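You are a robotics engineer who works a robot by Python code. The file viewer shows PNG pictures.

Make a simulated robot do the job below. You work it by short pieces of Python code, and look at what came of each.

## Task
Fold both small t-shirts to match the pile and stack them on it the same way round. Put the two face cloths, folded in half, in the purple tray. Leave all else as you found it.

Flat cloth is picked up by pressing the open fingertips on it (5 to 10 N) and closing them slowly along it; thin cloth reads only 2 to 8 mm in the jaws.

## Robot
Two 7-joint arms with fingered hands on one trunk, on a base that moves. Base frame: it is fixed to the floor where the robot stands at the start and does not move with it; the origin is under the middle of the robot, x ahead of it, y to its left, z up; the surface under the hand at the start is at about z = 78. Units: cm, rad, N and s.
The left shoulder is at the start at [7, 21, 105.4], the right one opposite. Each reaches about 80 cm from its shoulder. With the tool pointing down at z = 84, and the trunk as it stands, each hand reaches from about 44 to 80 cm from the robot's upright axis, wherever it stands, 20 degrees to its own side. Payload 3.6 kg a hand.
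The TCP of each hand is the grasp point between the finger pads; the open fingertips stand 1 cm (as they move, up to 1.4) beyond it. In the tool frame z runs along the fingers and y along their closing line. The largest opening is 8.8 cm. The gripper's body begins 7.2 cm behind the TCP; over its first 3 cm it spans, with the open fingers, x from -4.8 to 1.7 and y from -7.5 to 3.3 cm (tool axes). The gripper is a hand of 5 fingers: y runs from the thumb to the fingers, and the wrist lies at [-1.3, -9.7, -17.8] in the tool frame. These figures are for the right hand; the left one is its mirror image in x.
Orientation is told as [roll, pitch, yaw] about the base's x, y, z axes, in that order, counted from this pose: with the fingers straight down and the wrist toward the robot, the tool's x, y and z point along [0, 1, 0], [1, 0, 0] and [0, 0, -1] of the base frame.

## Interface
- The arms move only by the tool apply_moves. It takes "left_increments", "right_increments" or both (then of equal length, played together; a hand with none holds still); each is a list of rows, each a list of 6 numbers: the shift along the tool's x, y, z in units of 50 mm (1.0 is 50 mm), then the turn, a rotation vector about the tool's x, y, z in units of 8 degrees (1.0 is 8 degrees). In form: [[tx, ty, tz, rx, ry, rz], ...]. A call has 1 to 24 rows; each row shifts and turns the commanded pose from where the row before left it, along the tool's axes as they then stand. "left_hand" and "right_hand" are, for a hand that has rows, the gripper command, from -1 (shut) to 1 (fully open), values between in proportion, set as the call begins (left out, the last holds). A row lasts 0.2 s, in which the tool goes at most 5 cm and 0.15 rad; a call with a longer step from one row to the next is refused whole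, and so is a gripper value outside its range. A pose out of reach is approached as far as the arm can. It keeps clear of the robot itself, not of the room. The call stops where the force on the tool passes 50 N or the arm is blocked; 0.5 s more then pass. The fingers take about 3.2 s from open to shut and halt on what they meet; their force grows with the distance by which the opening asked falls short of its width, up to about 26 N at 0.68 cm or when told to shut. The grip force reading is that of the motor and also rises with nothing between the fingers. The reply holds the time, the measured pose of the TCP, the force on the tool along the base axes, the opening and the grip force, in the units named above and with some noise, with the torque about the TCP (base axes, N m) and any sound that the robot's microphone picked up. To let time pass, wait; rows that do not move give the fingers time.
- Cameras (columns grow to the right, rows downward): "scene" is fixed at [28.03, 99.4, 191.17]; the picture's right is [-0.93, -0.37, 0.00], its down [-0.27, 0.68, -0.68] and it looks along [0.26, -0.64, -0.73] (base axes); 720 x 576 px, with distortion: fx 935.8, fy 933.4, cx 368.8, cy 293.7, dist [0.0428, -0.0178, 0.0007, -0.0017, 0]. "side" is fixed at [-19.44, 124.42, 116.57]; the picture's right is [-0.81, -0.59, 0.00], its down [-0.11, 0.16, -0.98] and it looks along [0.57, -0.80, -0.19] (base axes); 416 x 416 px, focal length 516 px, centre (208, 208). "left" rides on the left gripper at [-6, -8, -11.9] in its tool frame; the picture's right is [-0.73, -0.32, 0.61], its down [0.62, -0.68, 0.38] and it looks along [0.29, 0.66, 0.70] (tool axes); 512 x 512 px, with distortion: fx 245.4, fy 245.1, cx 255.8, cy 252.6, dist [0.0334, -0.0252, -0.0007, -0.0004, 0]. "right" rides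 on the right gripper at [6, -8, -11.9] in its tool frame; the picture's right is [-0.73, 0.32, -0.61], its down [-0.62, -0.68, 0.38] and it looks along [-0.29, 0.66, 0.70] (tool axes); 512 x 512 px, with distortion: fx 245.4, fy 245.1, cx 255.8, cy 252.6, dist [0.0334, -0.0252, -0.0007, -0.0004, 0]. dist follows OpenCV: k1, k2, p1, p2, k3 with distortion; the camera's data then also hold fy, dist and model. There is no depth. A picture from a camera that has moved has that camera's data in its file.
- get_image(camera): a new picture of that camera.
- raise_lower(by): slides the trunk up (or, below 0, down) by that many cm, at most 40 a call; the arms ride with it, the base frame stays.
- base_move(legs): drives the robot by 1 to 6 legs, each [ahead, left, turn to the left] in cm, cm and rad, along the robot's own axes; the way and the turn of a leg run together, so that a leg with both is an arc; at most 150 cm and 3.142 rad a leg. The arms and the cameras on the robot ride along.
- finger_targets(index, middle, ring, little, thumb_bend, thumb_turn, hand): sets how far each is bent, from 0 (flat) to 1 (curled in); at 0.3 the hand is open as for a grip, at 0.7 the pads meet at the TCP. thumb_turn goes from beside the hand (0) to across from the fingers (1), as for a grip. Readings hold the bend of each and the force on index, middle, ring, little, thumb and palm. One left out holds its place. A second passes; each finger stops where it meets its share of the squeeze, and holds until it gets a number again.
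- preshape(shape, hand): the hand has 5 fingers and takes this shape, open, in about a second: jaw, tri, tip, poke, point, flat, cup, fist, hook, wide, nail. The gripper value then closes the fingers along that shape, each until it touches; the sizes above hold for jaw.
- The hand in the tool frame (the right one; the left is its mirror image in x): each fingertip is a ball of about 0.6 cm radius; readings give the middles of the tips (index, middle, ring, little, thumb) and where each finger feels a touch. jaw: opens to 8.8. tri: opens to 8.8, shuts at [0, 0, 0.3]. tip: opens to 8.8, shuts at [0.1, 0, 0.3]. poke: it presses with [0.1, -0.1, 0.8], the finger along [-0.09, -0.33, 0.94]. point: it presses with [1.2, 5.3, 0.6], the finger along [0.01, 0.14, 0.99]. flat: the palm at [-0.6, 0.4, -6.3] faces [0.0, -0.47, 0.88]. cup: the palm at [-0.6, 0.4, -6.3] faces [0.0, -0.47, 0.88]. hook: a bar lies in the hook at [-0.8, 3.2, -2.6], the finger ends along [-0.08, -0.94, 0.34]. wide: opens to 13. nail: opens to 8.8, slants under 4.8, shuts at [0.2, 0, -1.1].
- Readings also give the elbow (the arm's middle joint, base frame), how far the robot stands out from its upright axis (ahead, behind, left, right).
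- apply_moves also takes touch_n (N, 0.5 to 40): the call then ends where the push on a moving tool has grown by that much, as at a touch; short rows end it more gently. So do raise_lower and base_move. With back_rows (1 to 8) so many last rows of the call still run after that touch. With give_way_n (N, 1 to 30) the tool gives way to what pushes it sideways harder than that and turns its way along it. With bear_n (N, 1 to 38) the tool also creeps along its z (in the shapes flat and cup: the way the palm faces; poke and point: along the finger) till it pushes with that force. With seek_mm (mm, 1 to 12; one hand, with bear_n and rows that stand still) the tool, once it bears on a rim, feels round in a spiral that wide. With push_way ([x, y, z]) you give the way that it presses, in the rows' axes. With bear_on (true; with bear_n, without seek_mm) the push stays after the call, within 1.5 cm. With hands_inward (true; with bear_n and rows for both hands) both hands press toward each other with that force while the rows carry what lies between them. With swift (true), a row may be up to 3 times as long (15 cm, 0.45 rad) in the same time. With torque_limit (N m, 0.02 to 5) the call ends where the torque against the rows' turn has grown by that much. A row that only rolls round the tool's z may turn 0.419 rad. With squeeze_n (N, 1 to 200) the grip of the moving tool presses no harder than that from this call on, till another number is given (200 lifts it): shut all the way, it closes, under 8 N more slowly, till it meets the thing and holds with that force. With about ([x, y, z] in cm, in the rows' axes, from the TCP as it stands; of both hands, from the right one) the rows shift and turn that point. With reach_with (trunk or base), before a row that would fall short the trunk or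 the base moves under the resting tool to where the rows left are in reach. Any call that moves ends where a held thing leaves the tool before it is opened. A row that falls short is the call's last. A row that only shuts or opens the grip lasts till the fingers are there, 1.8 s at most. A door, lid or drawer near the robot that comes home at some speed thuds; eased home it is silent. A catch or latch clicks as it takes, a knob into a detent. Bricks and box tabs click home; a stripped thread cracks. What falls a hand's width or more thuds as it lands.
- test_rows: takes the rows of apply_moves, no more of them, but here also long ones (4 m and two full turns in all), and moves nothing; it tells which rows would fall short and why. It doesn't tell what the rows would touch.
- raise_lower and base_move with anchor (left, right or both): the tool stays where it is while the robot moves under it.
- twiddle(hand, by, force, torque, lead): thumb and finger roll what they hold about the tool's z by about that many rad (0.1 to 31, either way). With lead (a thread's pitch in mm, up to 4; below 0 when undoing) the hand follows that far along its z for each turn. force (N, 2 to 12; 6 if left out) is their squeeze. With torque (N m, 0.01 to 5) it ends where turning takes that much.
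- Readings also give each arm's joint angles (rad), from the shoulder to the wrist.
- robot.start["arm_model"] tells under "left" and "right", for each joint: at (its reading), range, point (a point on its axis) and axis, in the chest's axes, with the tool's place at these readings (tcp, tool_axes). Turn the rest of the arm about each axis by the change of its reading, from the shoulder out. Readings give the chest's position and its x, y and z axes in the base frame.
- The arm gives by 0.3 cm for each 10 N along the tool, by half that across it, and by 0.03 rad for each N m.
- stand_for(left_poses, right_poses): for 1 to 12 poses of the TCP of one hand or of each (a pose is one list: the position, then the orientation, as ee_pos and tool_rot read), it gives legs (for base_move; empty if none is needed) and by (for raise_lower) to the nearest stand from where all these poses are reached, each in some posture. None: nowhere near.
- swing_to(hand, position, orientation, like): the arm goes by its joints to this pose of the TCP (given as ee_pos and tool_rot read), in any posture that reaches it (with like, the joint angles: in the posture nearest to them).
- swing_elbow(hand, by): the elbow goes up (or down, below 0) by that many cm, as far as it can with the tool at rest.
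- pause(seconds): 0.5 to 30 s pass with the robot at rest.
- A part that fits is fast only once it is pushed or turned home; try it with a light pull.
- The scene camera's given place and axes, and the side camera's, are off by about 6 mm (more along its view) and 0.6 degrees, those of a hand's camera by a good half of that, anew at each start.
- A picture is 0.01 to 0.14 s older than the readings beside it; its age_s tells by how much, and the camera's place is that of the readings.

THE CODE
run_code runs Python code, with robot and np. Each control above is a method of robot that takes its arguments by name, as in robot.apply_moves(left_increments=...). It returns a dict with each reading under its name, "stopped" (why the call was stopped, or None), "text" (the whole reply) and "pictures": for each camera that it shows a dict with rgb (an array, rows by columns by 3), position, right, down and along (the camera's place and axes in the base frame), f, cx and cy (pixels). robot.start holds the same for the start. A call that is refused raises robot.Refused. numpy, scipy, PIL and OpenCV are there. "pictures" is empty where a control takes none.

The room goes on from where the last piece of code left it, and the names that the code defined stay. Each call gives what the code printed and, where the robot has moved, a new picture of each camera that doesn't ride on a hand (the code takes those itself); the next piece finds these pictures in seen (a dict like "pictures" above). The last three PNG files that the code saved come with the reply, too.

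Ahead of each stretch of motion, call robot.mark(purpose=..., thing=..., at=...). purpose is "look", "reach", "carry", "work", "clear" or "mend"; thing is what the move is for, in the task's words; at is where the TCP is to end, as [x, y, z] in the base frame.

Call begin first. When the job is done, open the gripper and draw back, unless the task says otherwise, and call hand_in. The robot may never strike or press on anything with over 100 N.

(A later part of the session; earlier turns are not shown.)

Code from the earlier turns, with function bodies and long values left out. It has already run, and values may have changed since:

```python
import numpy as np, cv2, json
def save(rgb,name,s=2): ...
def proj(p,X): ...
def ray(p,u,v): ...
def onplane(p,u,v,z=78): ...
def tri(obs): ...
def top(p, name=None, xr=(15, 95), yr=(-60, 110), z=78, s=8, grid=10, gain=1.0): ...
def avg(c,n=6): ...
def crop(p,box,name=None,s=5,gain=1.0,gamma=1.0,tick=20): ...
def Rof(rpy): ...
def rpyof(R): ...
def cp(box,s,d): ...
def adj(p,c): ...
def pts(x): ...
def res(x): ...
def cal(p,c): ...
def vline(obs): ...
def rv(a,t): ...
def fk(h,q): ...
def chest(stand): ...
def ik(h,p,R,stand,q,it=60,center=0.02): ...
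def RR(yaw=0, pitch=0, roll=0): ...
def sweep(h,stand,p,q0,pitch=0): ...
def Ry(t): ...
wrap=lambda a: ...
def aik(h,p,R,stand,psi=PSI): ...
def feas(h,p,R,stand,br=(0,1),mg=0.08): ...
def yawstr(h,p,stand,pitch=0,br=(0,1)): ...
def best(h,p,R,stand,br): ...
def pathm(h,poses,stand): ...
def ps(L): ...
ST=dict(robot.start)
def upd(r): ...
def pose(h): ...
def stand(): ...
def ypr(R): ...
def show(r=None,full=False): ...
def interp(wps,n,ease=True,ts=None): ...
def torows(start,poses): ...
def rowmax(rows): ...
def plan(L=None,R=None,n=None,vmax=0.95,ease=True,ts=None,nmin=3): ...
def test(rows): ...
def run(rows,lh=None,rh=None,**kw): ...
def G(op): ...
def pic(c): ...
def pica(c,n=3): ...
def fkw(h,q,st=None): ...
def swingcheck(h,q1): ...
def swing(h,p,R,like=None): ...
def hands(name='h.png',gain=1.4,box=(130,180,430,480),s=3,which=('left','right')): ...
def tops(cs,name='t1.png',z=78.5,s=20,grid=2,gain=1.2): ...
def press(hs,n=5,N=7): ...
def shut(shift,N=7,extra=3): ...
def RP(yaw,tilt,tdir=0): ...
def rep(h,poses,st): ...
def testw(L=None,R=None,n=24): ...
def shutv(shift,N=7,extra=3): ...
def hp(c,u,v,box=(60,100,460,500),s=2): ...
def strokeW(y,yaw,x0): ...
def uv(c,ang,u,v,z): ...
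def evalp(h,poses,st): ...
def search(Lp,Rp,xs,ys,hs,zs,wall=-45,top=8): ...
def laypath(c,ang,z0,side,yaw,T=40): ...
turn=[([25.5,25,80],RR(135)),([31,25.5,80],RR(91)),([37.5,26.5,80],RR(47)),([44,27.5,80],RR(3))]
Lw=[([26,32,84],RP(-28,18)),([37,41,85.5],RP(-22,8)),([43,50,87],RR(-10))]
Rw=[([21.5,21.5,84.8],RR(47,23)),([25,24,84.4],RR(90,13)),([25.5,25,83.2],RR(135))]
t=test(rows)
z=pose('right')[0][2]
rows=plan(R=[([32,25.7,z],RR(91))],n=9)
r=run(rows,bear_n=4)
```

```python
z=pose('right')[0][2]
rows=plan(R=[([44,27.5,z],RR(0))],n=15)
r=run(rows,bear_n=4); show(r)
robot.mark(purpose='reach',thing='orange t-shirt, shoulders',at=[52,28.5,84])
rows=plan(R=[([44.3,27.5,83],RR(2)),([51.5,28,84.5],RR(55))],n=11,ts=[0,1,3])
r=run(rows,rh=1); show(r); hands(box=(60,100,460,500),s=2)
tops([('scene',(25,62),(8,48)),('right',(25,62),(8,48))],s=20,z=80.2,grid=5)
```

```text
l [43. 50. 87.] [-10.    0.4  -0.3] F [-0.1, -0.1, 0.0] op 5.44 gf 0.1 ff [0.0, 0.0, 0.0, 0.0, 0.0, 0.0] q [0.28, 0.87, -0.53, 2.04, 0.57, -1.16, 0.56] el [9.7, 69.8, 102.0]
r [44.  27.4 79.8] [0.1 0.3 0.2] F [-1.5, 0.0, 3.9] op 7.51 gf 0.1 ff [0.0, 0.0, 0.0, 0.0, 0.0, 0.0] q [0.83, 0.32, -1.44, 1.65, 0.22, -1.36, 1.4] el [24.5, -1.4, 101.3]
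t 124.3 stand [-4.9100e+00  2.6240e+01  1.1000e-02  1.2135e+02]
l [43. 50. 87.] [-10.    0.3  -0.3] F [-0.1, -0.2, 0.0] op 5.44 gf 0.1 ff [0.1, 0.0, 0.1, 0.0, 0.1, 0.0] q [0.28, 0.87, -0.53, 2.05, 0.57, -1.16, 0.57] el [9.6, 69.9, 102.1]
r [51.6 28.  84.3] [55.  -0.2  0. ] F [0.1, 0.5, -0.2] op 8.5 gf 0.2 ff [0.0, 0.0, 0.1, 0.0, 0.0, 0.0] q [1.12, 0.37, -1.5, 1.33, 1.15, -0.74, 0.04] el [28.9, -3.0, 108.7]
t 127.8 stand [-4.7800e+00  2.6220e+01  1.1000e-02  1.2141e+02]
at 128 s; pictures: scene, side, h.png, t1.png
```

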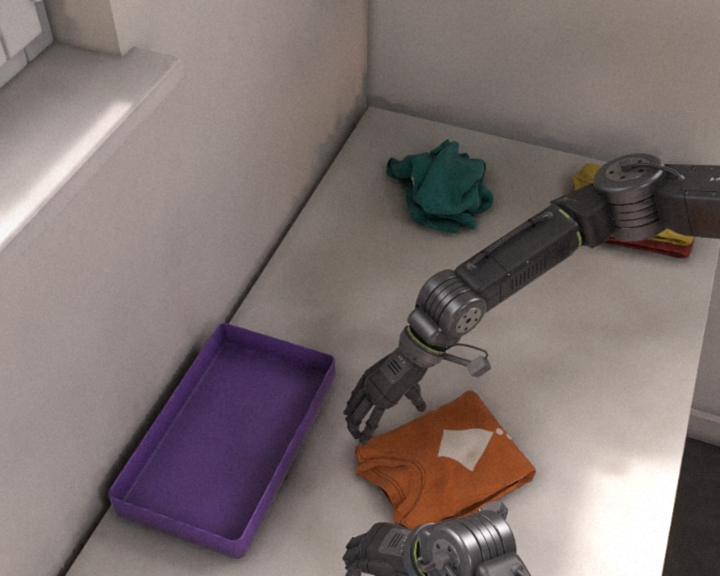

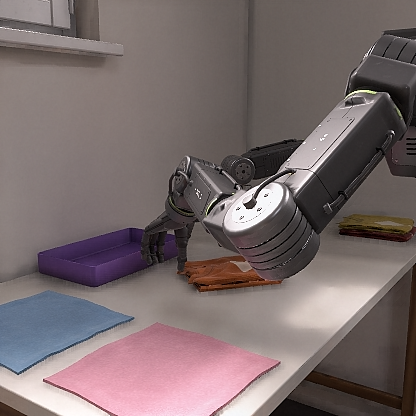

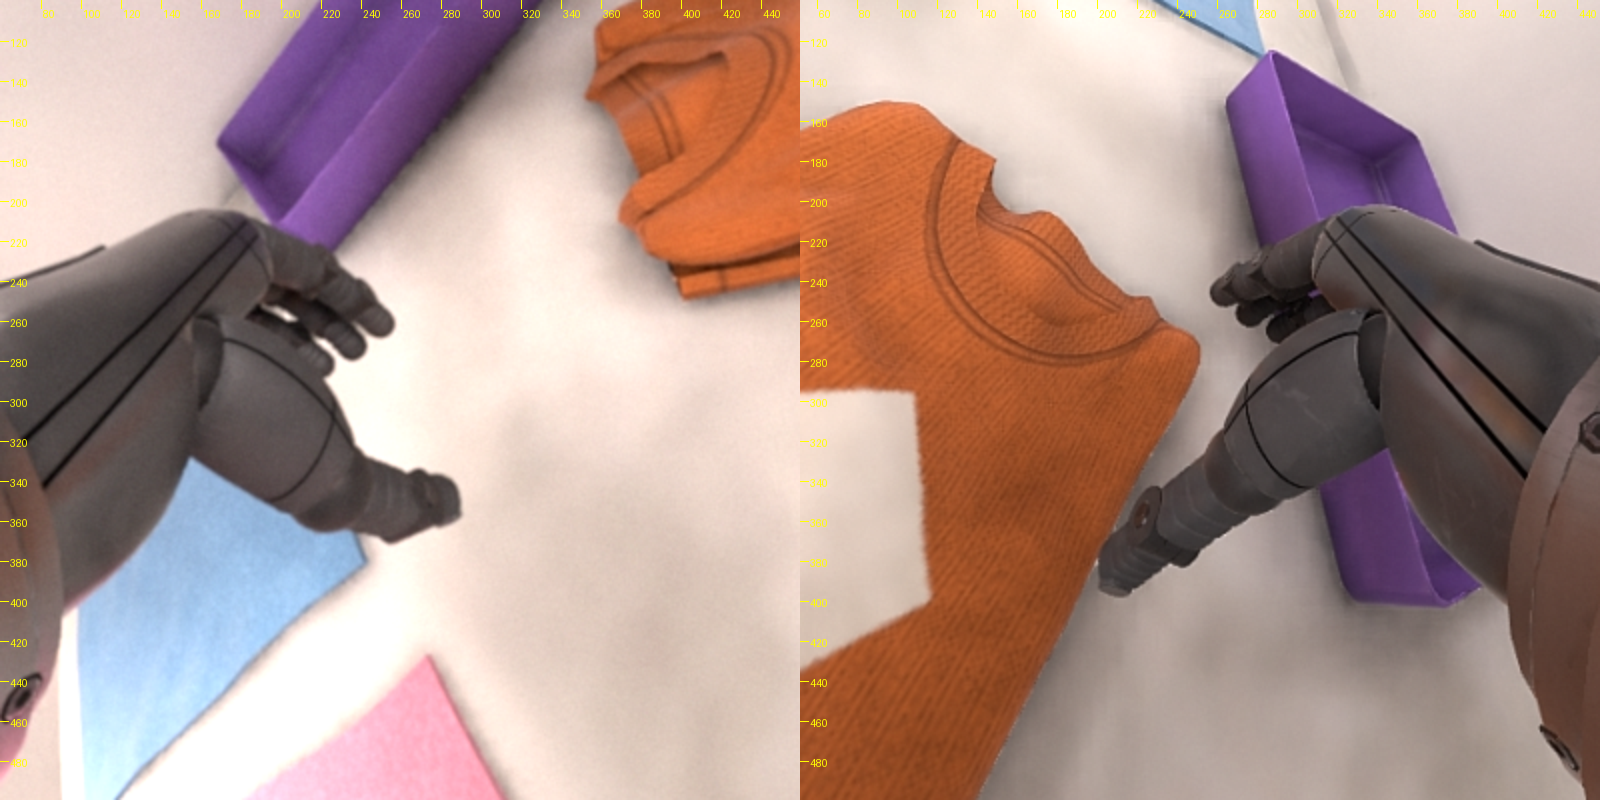

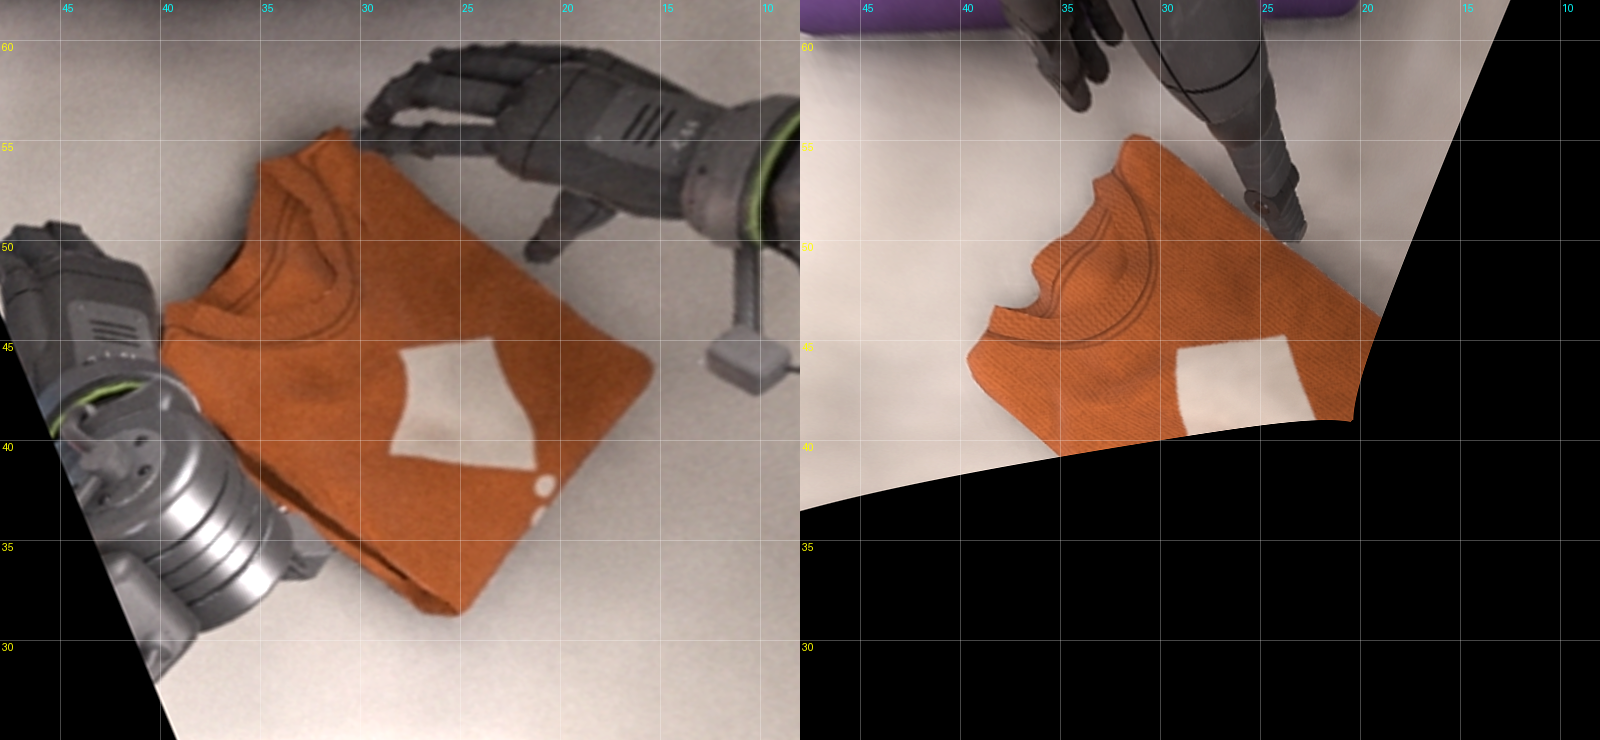

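```python
C=(43.5,28);A=51
Lw=[(uv(C,A,5.2,8,85),RR(A-45)),(uv(C,A,5.2,4.9,83),RR(A-40))]
Rw=[(uv(C,A,5.0,-4.5,84),RR(A+13)),(uv(C,A,4.9,-4.4,83),RR(A+15))]
rows=plan(L=Lw,R=Rw,n=8,ts=[0,2,3]); t=test(rows)
lift=lambda side,yaw,v:[(uv(C,A,u,v,79.7+h),RR(A+yaw)) for u,h in ((3.9,0),(2,6),(-2,11),(-4,19.5))]
t2=testw(L=Lw+lift(1,-40,4.9),R=Rw+lift(-1,15,-4.4),n=24)
if 'short' not in t:
    r=run(rows,lh=G(5.0),rh=G(5.0)); show(r); hands(box=(60,100,460,500),s=2)
    tops([('left',(35,62),(18,48)),('right',(35,62),(18,48))],s=25,z=80.2,grid=2)
    for h in ('left','right'):
        p,R=pose(h); print(np.round(p+np.array(ST[h+'_fingertips'])@R.T,1).tolist())
```

```text
8 rows: every row is in reach
left fingertips at the last pose, as now bent (base frame): [[46.3, 35.3, 82.5], [46.0, 36.6, 82.6], [45.8, 38.0, 82.9], [45.7, 39.2, 84.0], [39.7, 34.5, 82.7]]
right fingertips at the last pose, as now bent (base frame): [[51.6, 33.7, 82.9], [52.9, 33.3, 82.8], [54.2, 32.8, 83.1], [55.3, 31.9, 84.7], [47.9, 24.4, 83.0]]
every row is in reach
l [42.9 35.1 82.9] [10.9 -0.2  0.2] F [-0.2, 0.2, 0.2] op 5.1 gf 0.0 ff [0.0, 0.0, 0.0, 0.0, 0.1, 0.0] q [1.21, 0.56, -1.84, 1.9, 0.45, -1.37, 1.81] el [27.1, 61.3, 110.9]
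r [50.1 29.  83. ] [65.7 -0.   0.2] F [0.9, 0.4, 0.0] op 4.9 gf 0.0 ff [0.1, 0.1, 0.0, 0.1, 0.1, 0.0] q [1.12, 0.35, -1.52, 1.29, 1.34, -0.72, -0.25] el [29.0, -2.3, 108.4]
t 130.1 stand [-4.7300e+00  2.6160e+01  1.1000e-02  1.2129e+02]
[[46.0, 35.2, 82.4], [45.8, 36.6, 82.5], [45.7, 38.0, 82.8], [45.6, 39.1, 83.9], [39.8, 34.5, 82.6]]
[[50.9, 32.1, 82.8], [52.1, 31.5, 82.7], [53.5, 31.0, 83.0], [54.8, 30.5, 84.0], [48.8, 26.1, 82.8]]
at 130 s; pictures: scene, side, h.png, t1.png
```

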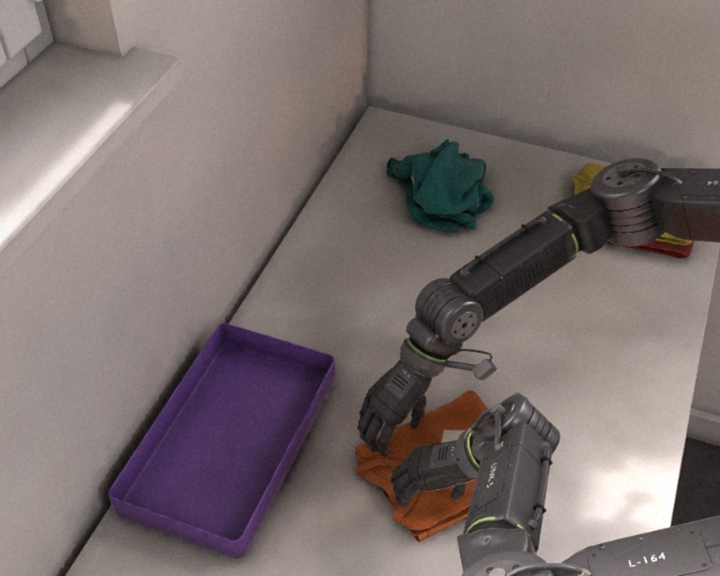

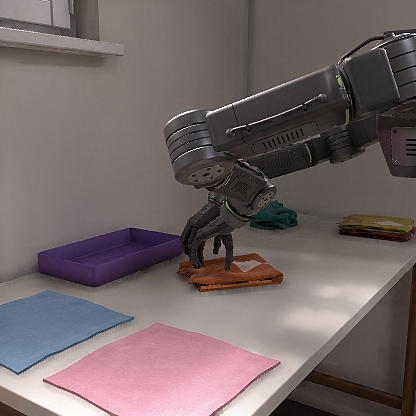

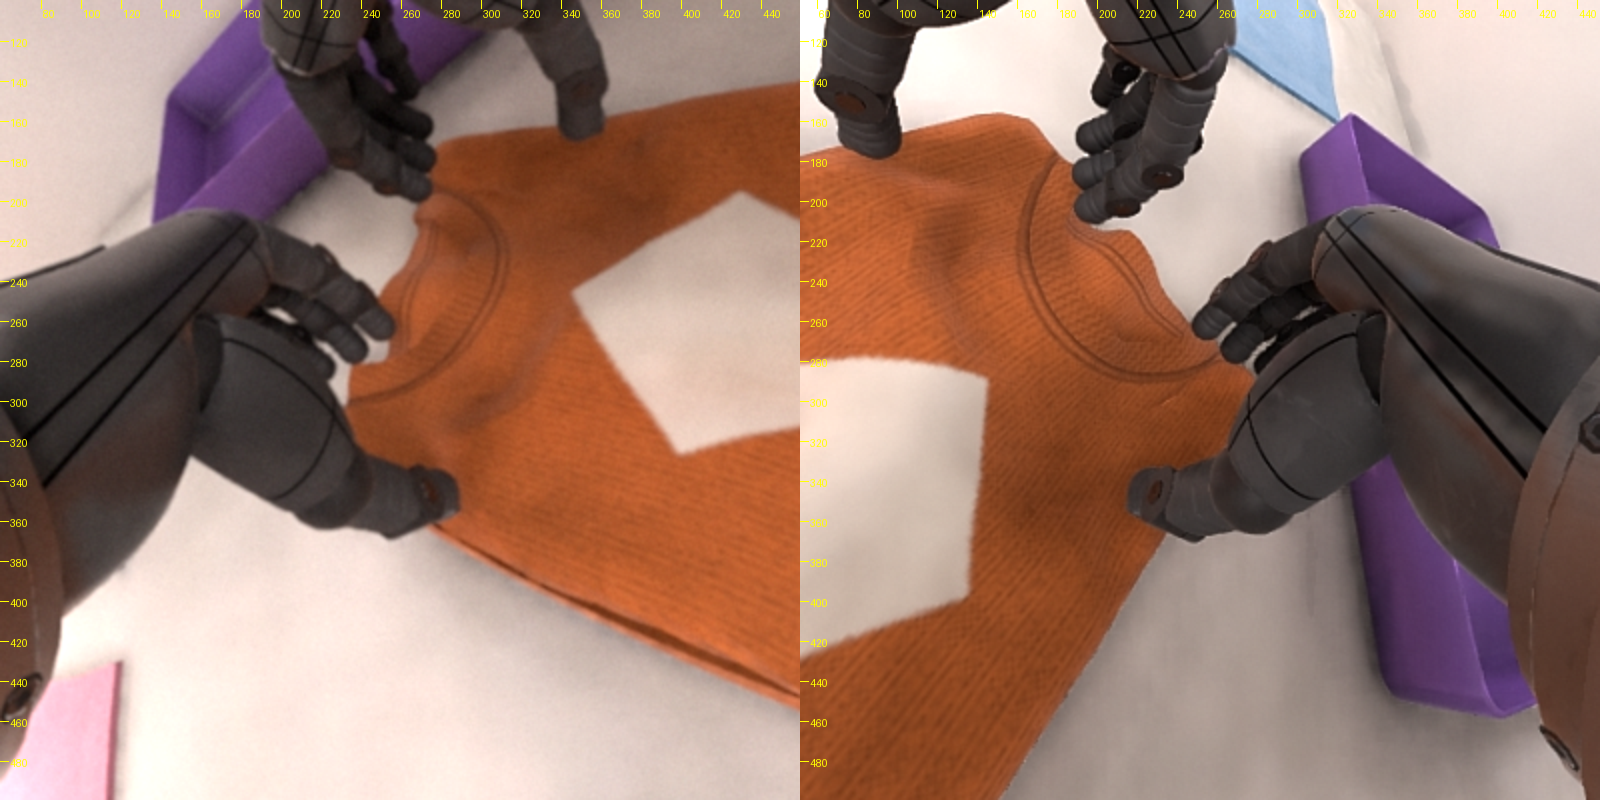

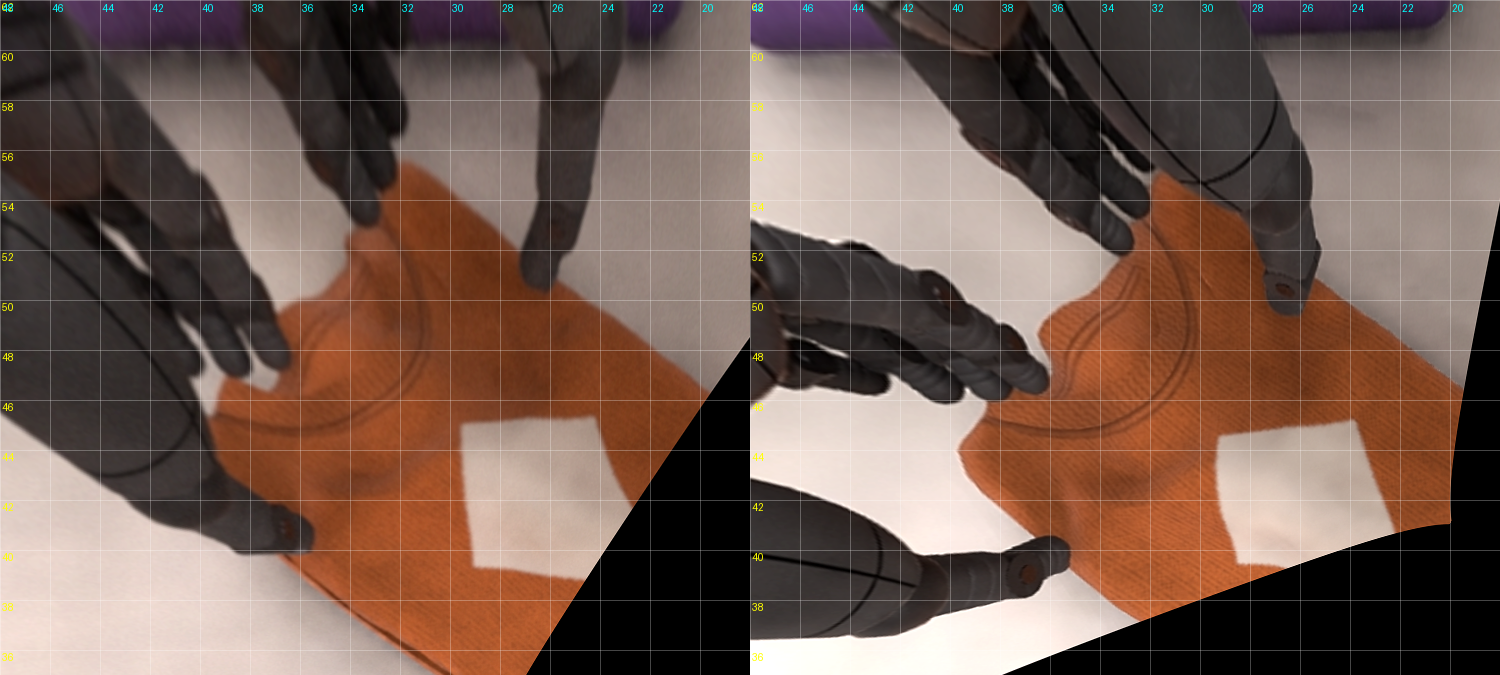

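```python
r=run(plan(L=[(uv(C,A,4.9,4.9,80.1),RR(A-40))],R=[(uv(C,A,4.7,-4.4,80.1),RR(A+15))],n=4))
r=press(['left','right'],n=7,N=8); show(r)
s=-1.0*np.array([np.cos(np.radians(A)),np.sin(np.radians(A))])
r=shutv({'left':s,'right':s},N=8); show(r)
GP={h:pose(h) for h in ('left','right')}
def off(h,du,dz,ang=A,R=None):
    p,Q=GP[h]; return (p+np.array([du*np.cos(np.radians(ang)),du*np.sin(np.radians(ang)),dz]),Q if R is None else R)
robot.mark(purpose='carry',thing='orange t-shirt',at=[36.5,-28.5,83])
r=run(plan(L=[off('left',-0.4,3),off('left',-2,7)],R=[off('right',-0.4,3),off('right',-2,7)],n=7)); show(r)
hands(box=(60,100,460,500),s=2); crop(pica('side'),(130,190,330,320),'c.png',s=6,gain=1.3)
```

```text
l [42.8 34.9 79.8] [10.9 -0.2  0.1] F [0.1, -0.2, 6.6] op 5.07 gf 0.1 ff [0.0, 0.1, 0.1, 0.0, 0.1, 0.0] q [1.2, 0.51, -1.91, 1.82, 0.42, -1.3, 1.87] el [27.4, 60.1, 110.2]
r [49.9 28.9 79.8] [66.1 -0.1  0.1] F [-0.3, 0.9, 7.5] op 5.1 gf 0.0 ff [0.1, 0.0, 0.1, 0.0, 0.0, 0.1] q [1.06, 0.31, -1.52, 1.19, 1.36, -0.67, -0.34] el [28.4, -1.2, 106.8]
t 134.2 stand [-4.9200e+00  2.6150e+01  1.1000e-02  1.2134e+02]
l [42.3 34.2 79.8] [10.9 -0.   0.2] F [2.3, 0.2, 5.9] op 0.0 gf 25.9 ff [0.0, 0.0, 0.0, 0.0, 0.0, 0.1] q [1.19, 0.5, -1.91, 1.83, 0.41, -1.33, 1.88] el [27.5, 59.6, 109.9]
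r [49.1 28.2 79.9] [66.3  0.2  0.1] F [-0.2, 2.5, 9.4] op 0.2 gf 25.9 ff [0.0, 0.1, 0.0, 0.1, 0.0, 0.0] q [1.05, 0.35, -1.52, 1.25, 1.34, -0.67, -0.31] el [28.1, -2.4, 106.7]
t 137.6 stand [-4.9200e+00  2.6170e+01  1.1000e-02  1.2134e+02]
l [41.  32.7 86.5] [11.  -0.1  0.2] F [1.0, -0.3, -0.3] op 0.0 gf 25.9 ff [0.0, 0.1, 0.1, 0.1, 0.1, 0.1] q [1.53, 0.42, -2.11, 2.01, 0.64, -1.35, 2.08] el [30.6, 57.6, 118.6]
r [47.9 26.6 86.4] [66.2 -0.   0.1] F [-0.5, 1.2, -0.9] op 0.0 gf 25.9 ff [0.0, 0.0, 0.0, 0.0, 0.1, 0.0] q [1.15, 0.48, -1.51, 1.51, 1.3, -0.78, -0.15] el [28.3, -6.3, 109.8]
t 139.8 stand [-4.7200e+00  2.6110e+01  1.1000e-02  1.2124e+02]
at 144 s; pictures: scene, side, h.png, c.png
```

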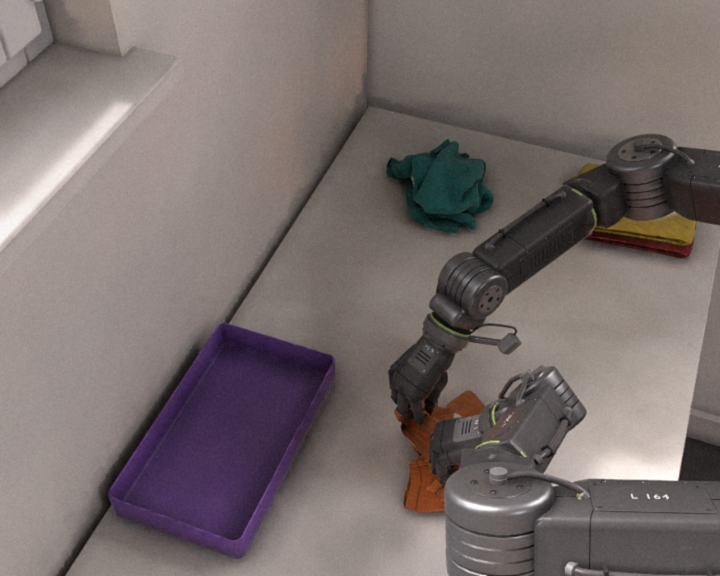

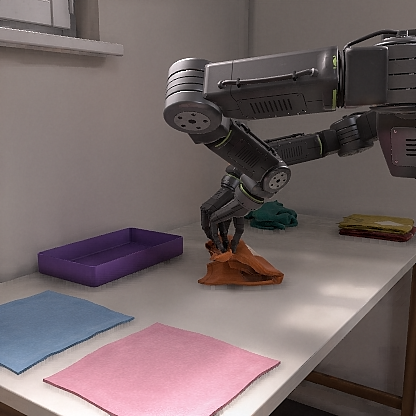

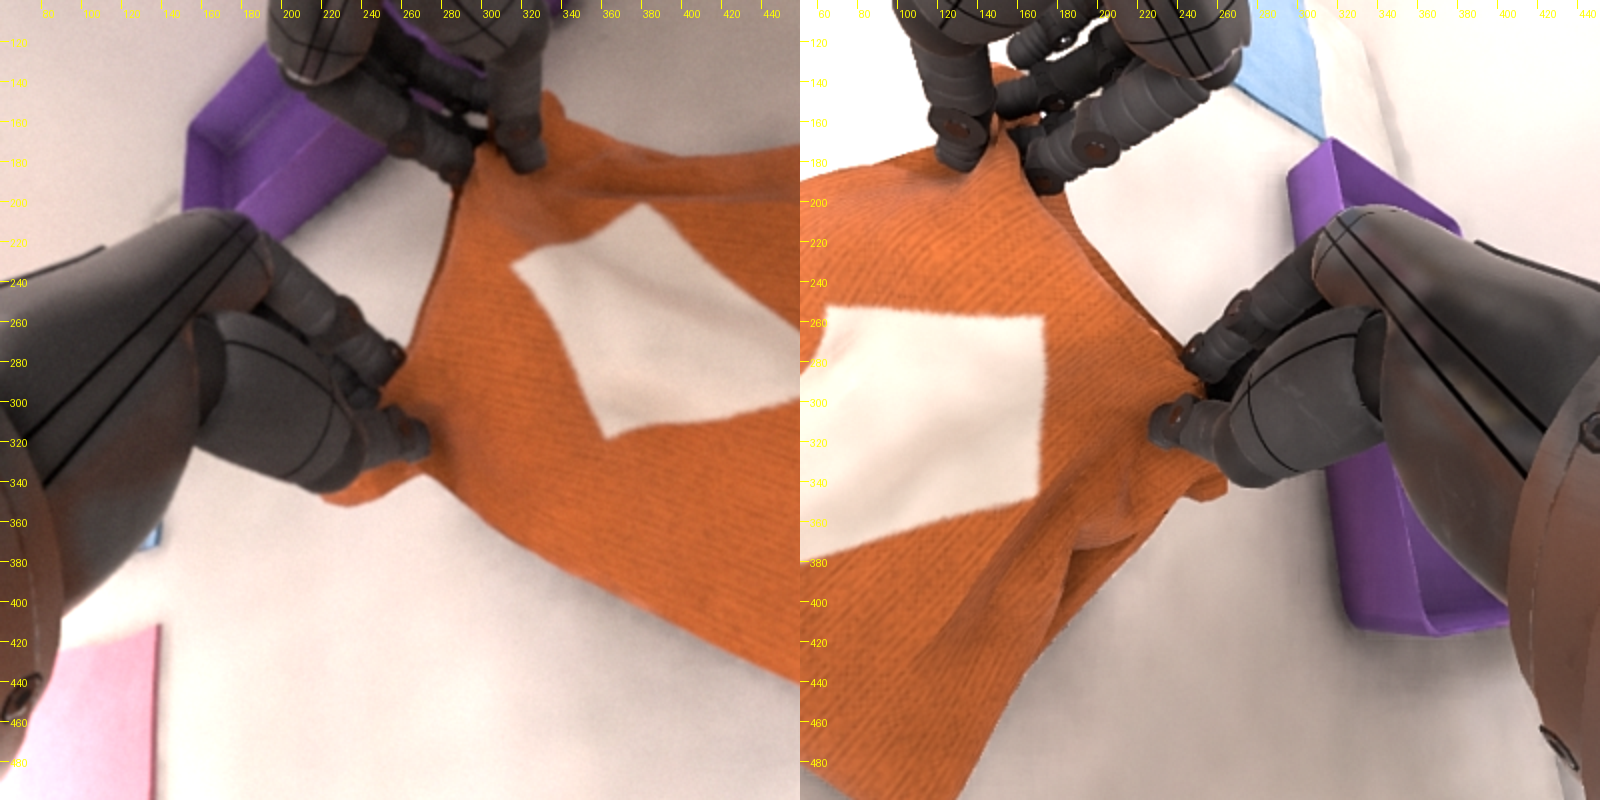

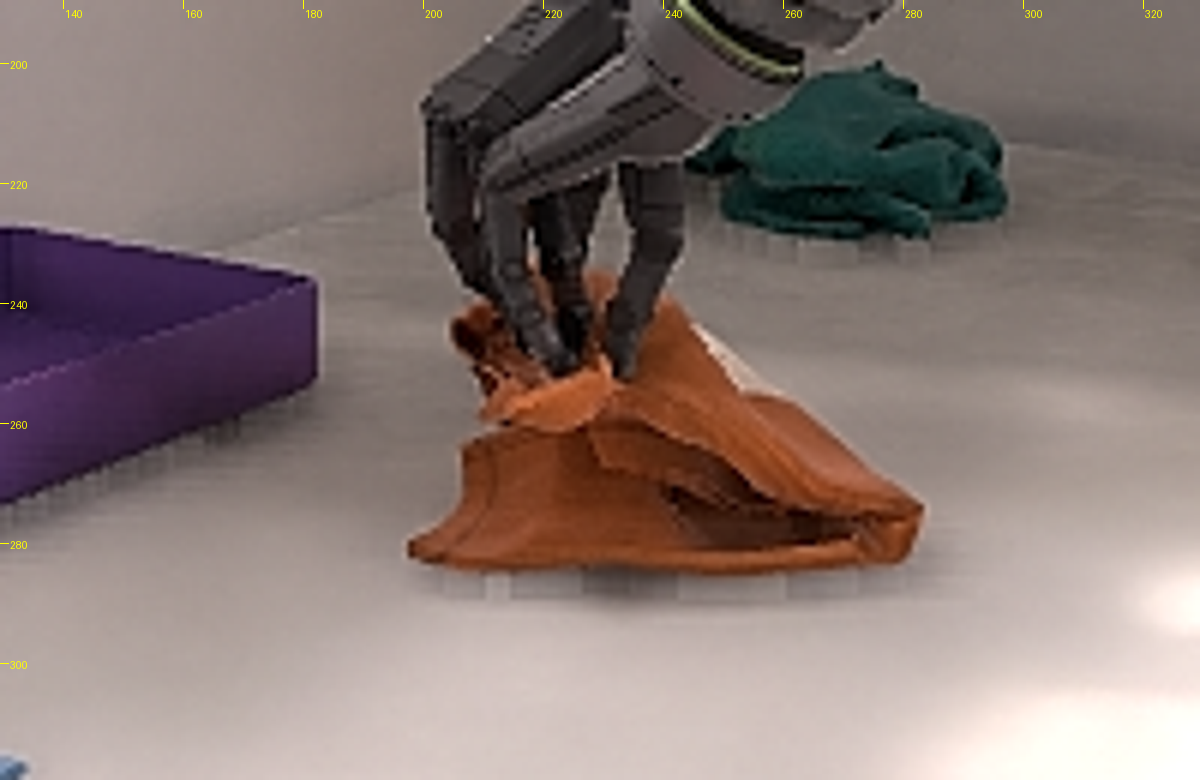

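```python
sc=pica('scene'); crop(sc,(360,360,520,530),'a.png',s=6,gain=1.4)
top(sc,'t0.png',xr=(25,62),yr=(8,48),z=78.8,s=20,grid=5,gain=1.3)
sd=pica('side')
print(onplane(sd,198,281,78.6),onplane(sd,281,281,78.6),onplane(sc,405,508,78.6))
print(ST['left_fingertips'],ST['right_fingertips'])
```

```text
[46.67133749 35.80613886 78.6       ] [31.51473226 25.06865462 78.6       ] [46.06849643 36.56045736 78.6       ]
[[-0.66, 0.26, 0.28], [1.07, 0.23, 0.44], [2.42, -0.23, -0.03], [3.46, -0.01, -0.95], [0.13, -1.33, 0.32]] [[0.59, 0.42, 0.43], [-0.88, 0.3, 0.45], [-2.3, -0.11, 0.0], [-3.58, -0.01, -1.01], [0.21, -1.09, 0.29]]
at 145 s; pictures: a.png, t0.png
```

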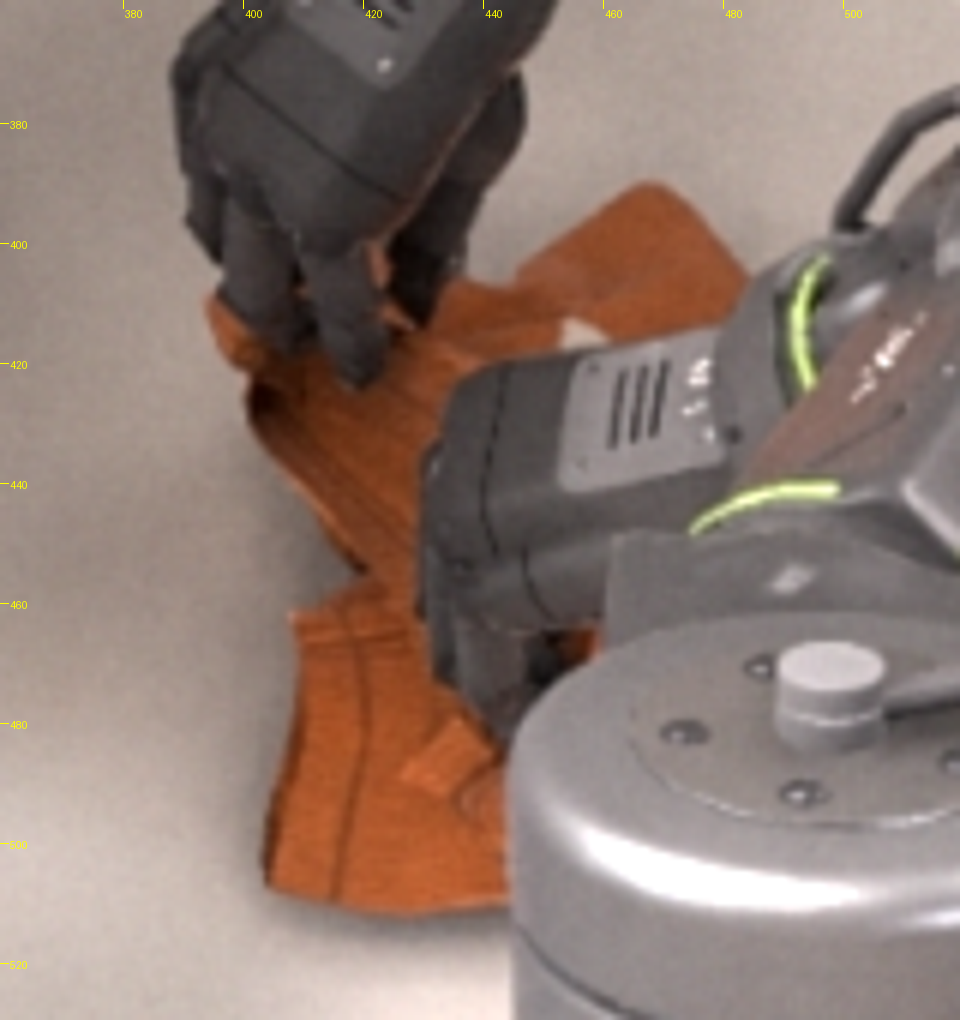

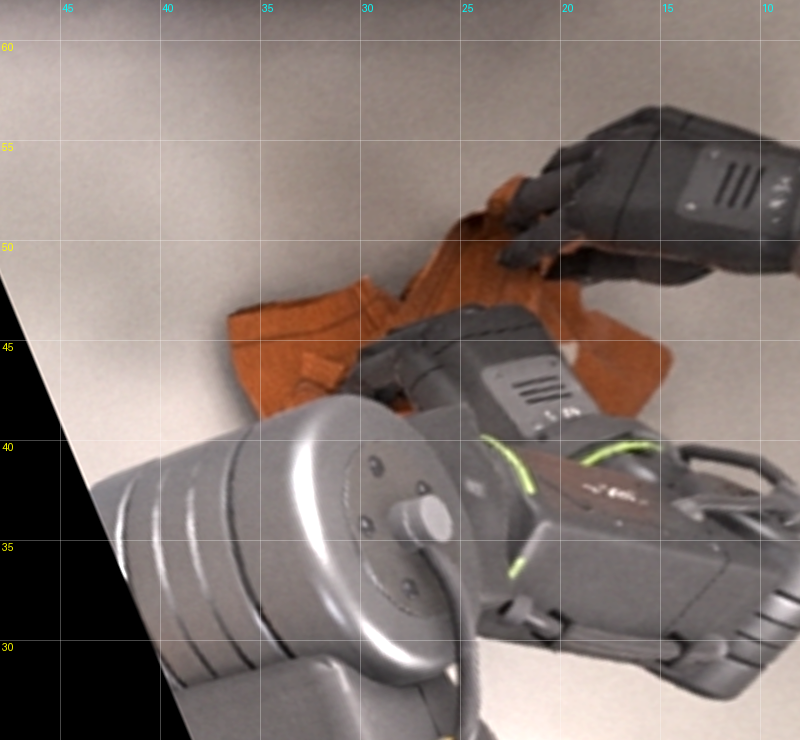

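```python
robot.mark(purpose='mend',thing='orange t-shirt, pinch the left shoulder again',at=[42.3,34.2,80.2])
r=run(plan(L=[off('left',-0.4,4),off('left',0,1.2)],R=[off('right',-0.4,3),off('right',0,0.1)],n=8)); show(r)
sc=pica('scene'); crop(sc,(340,380,520,560),'a.png',s=5,gain=1.4)
hands(box=(60,100,460,500),s=2); crop(pica('side'),(130,190,330,320),'c.png',s=6,gain=1.3)
```

```text
l [42.3 34.1 81.1] [10.9 -0.   0.1] F [0.7, -0.2, 1.0] op 0.0 gf 26.1 ff [0.1, 0.0, 0.0, 0.0, 0.0, 0.1] q [1.45, 0.4, -2.2, 1.86, 0.55, -1.23, 2.11] el [30.4, 57.1, 116.1]
r [49.2 28.4 80.4] [66.3  0.4 -0.1] F [-2.1, 0.9, 8.3] op 0.0 gf 25.1 ff [0.1, 0.0, 0.1, 0.0, 0.0, 0.0] q [1.05, 0.35, -1.51, 1.27, 1.32, -0.68, -0.3] el [28.1, -2.5, 106.7]
t 147.5 stand [-4.870e+00  2.613e+01  1.100e-02  1.213e+02]
at 153 s; pictures: scene, side, a.png, h.png, c.png
```

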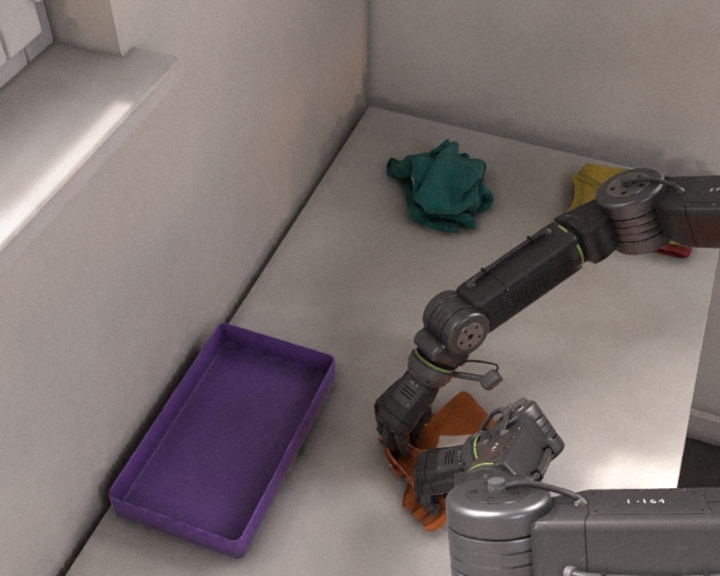

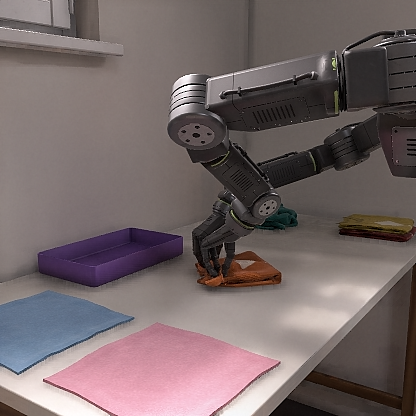

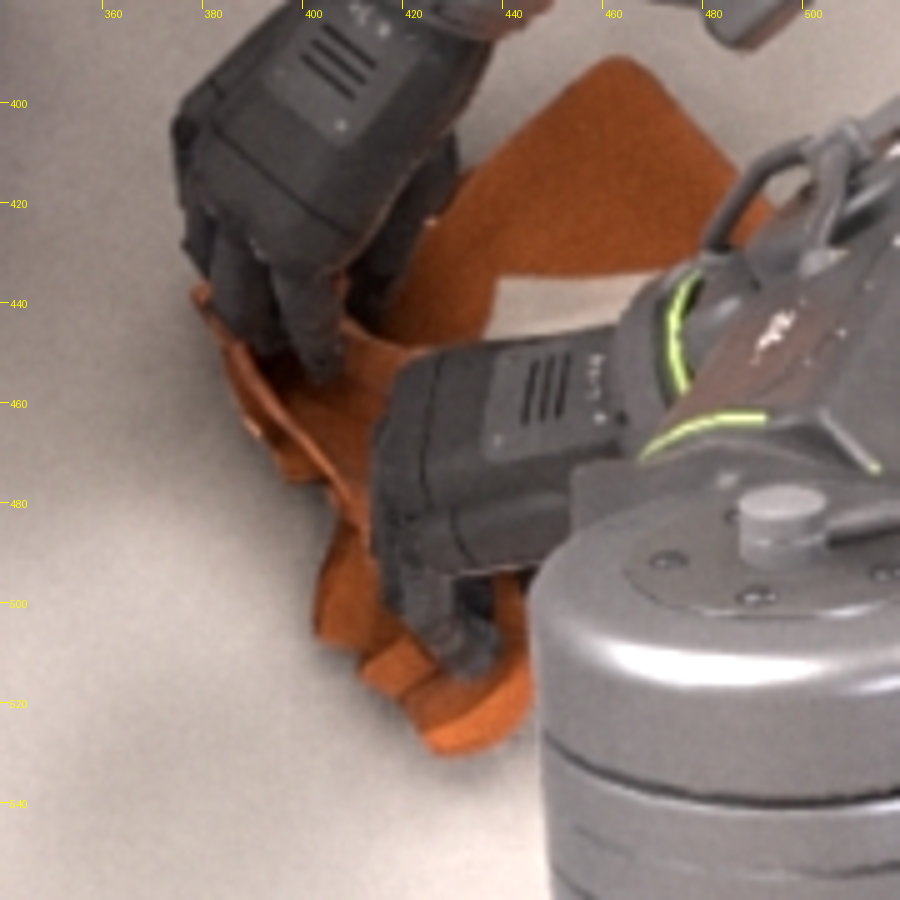

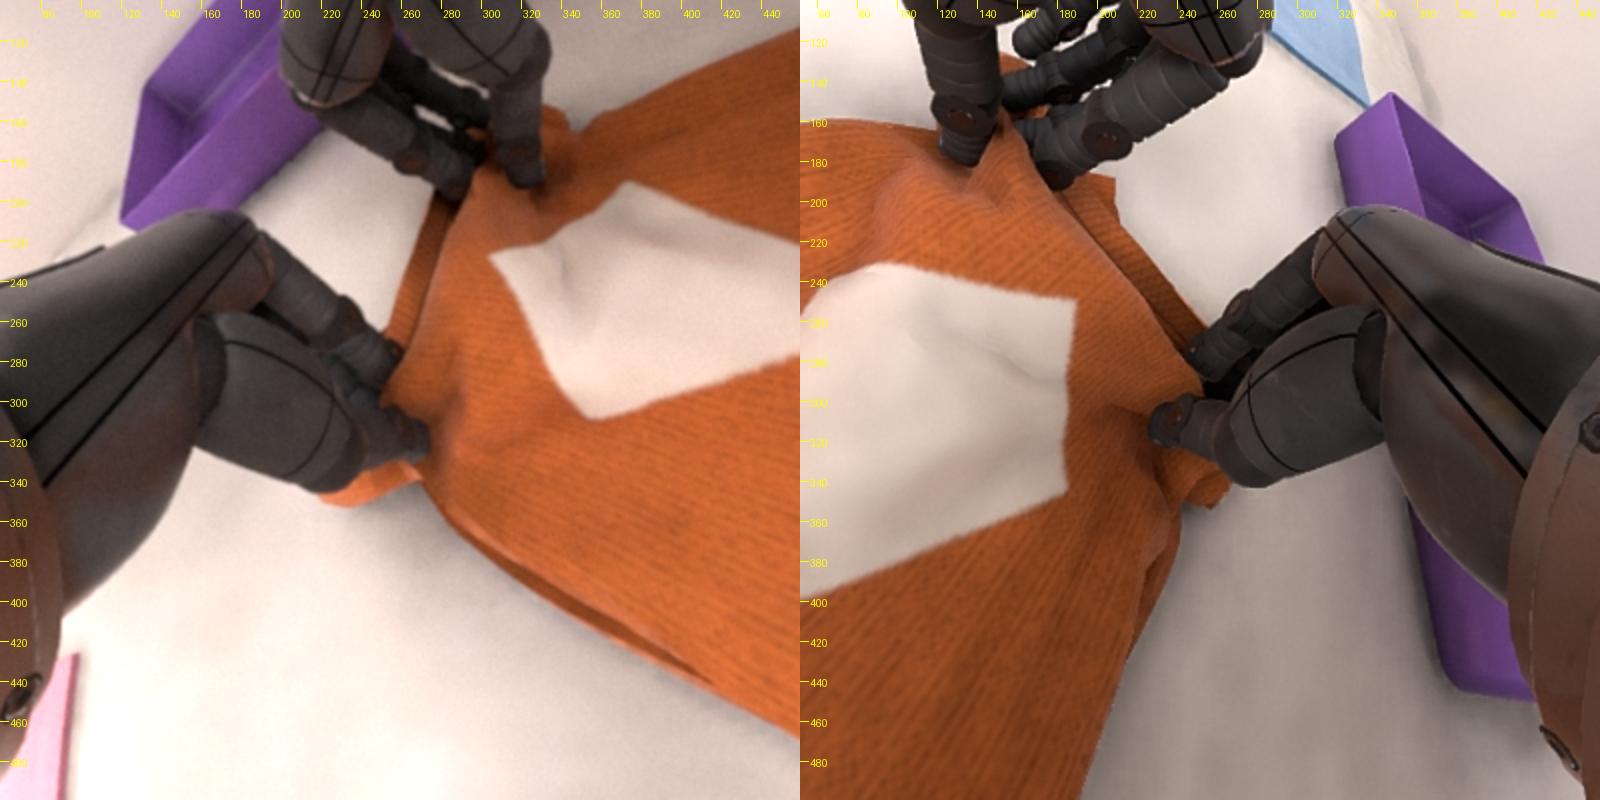

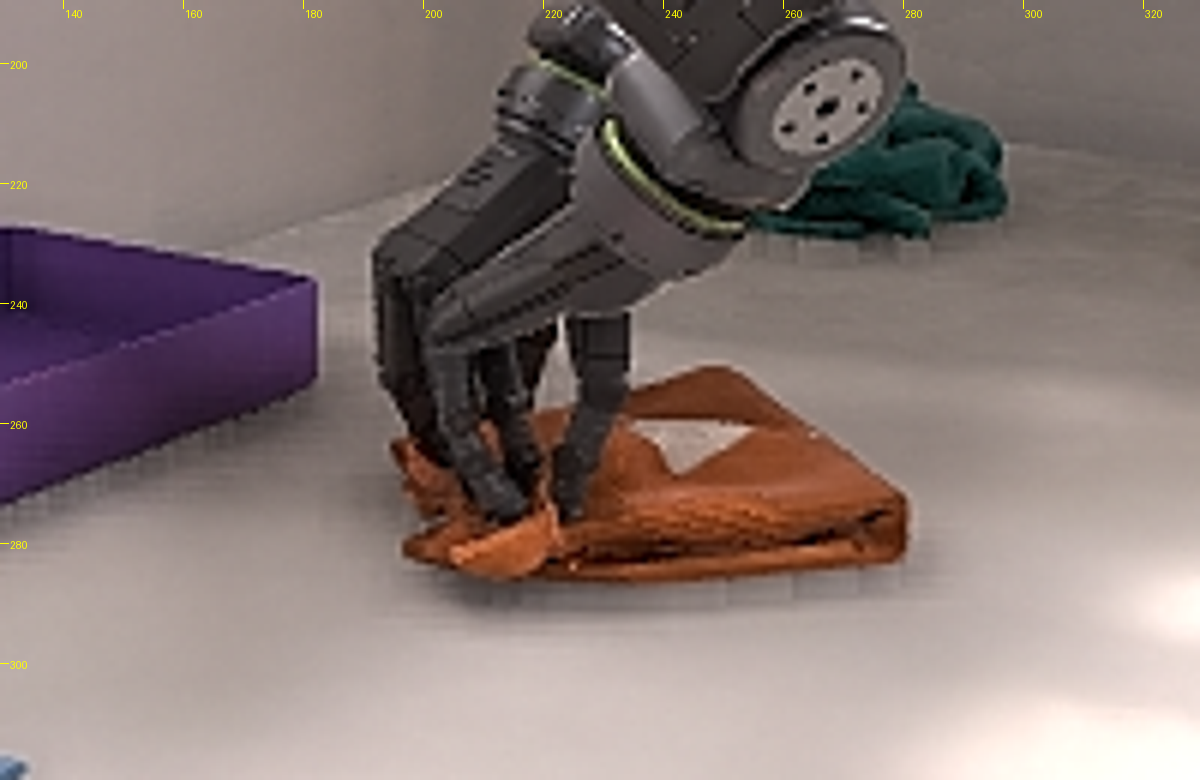

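```python
def touv(p,c=None,a=None):
    c=c or C; a=np.radians(A if a is None else a); d=np.array(p[:2])-c
    return np.round([d[0]*np.cos(a)+d[1]*np.sin(a),-d[0]*np.sin(a)+d[1]*np.cos(a)],1)
rows=plan(L=[(uv(C,A,3.7,4.9,81.3),RR(A-40)),(uv(C,A,4.2,5.2,83.5),RR(A-40)),(uv(C,A,8.5,6,85),RR(A-45))],n=9,ts=[0,1,2,3],ease=False); t=test(rows)
r=run(rows,lh=G(2.6)); show(r)
hands(box=(60,100,460,500),s=2)
tops([('left',(35,62),(20,48)),('scene',(35,62),(20,48))],s=28,z=79.2,grid=2)
crop(pica('side'),(160,220,310,310),'c.png',s=8,gain=1.3)
```

```text
9 rows: every row is in reach
left fingertips at the last pose, as now bent (base frame): [[44.4, 37.8, 84.6], [44.2, 39.4, 84.5], [43.7, 40.8, 85.0], [43.8, 41.9, 86.0], [42.8, 38.4, 84.7]]
l [44.1 38.4 85. ] [6.3 0.2 0.2] F [-0.2, -0.2, 0.0] op 2.62 gf 0.1 ff [0.1, 0.0, 0.1, 0.1, 0.0, 0.1] q [1.56, 0.57, -2.2, 1.96, 0.56, -1.12, 1.95] el [28.6, 62.0, 119.4]
r [49.2 28.3 80.3] [66.3  0.4 -0.1] F [-1.5, 1.1, 8.3] op 0.0 gf 26.3 ff [0.0, 0.0, 0.1, 0.0, 0.1, 0.0] q [1.05, 0.35, -1.51, 1.27, 1.32, -0.68, -0.3] el [28.1, -2.5, 106.7]
t 156.9 stand [-4.860e+00  2.617e+01  1.100e-02  1.213e+02]
at 163 s; pictures: scene, side, h.png, t1.png, c.png
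```

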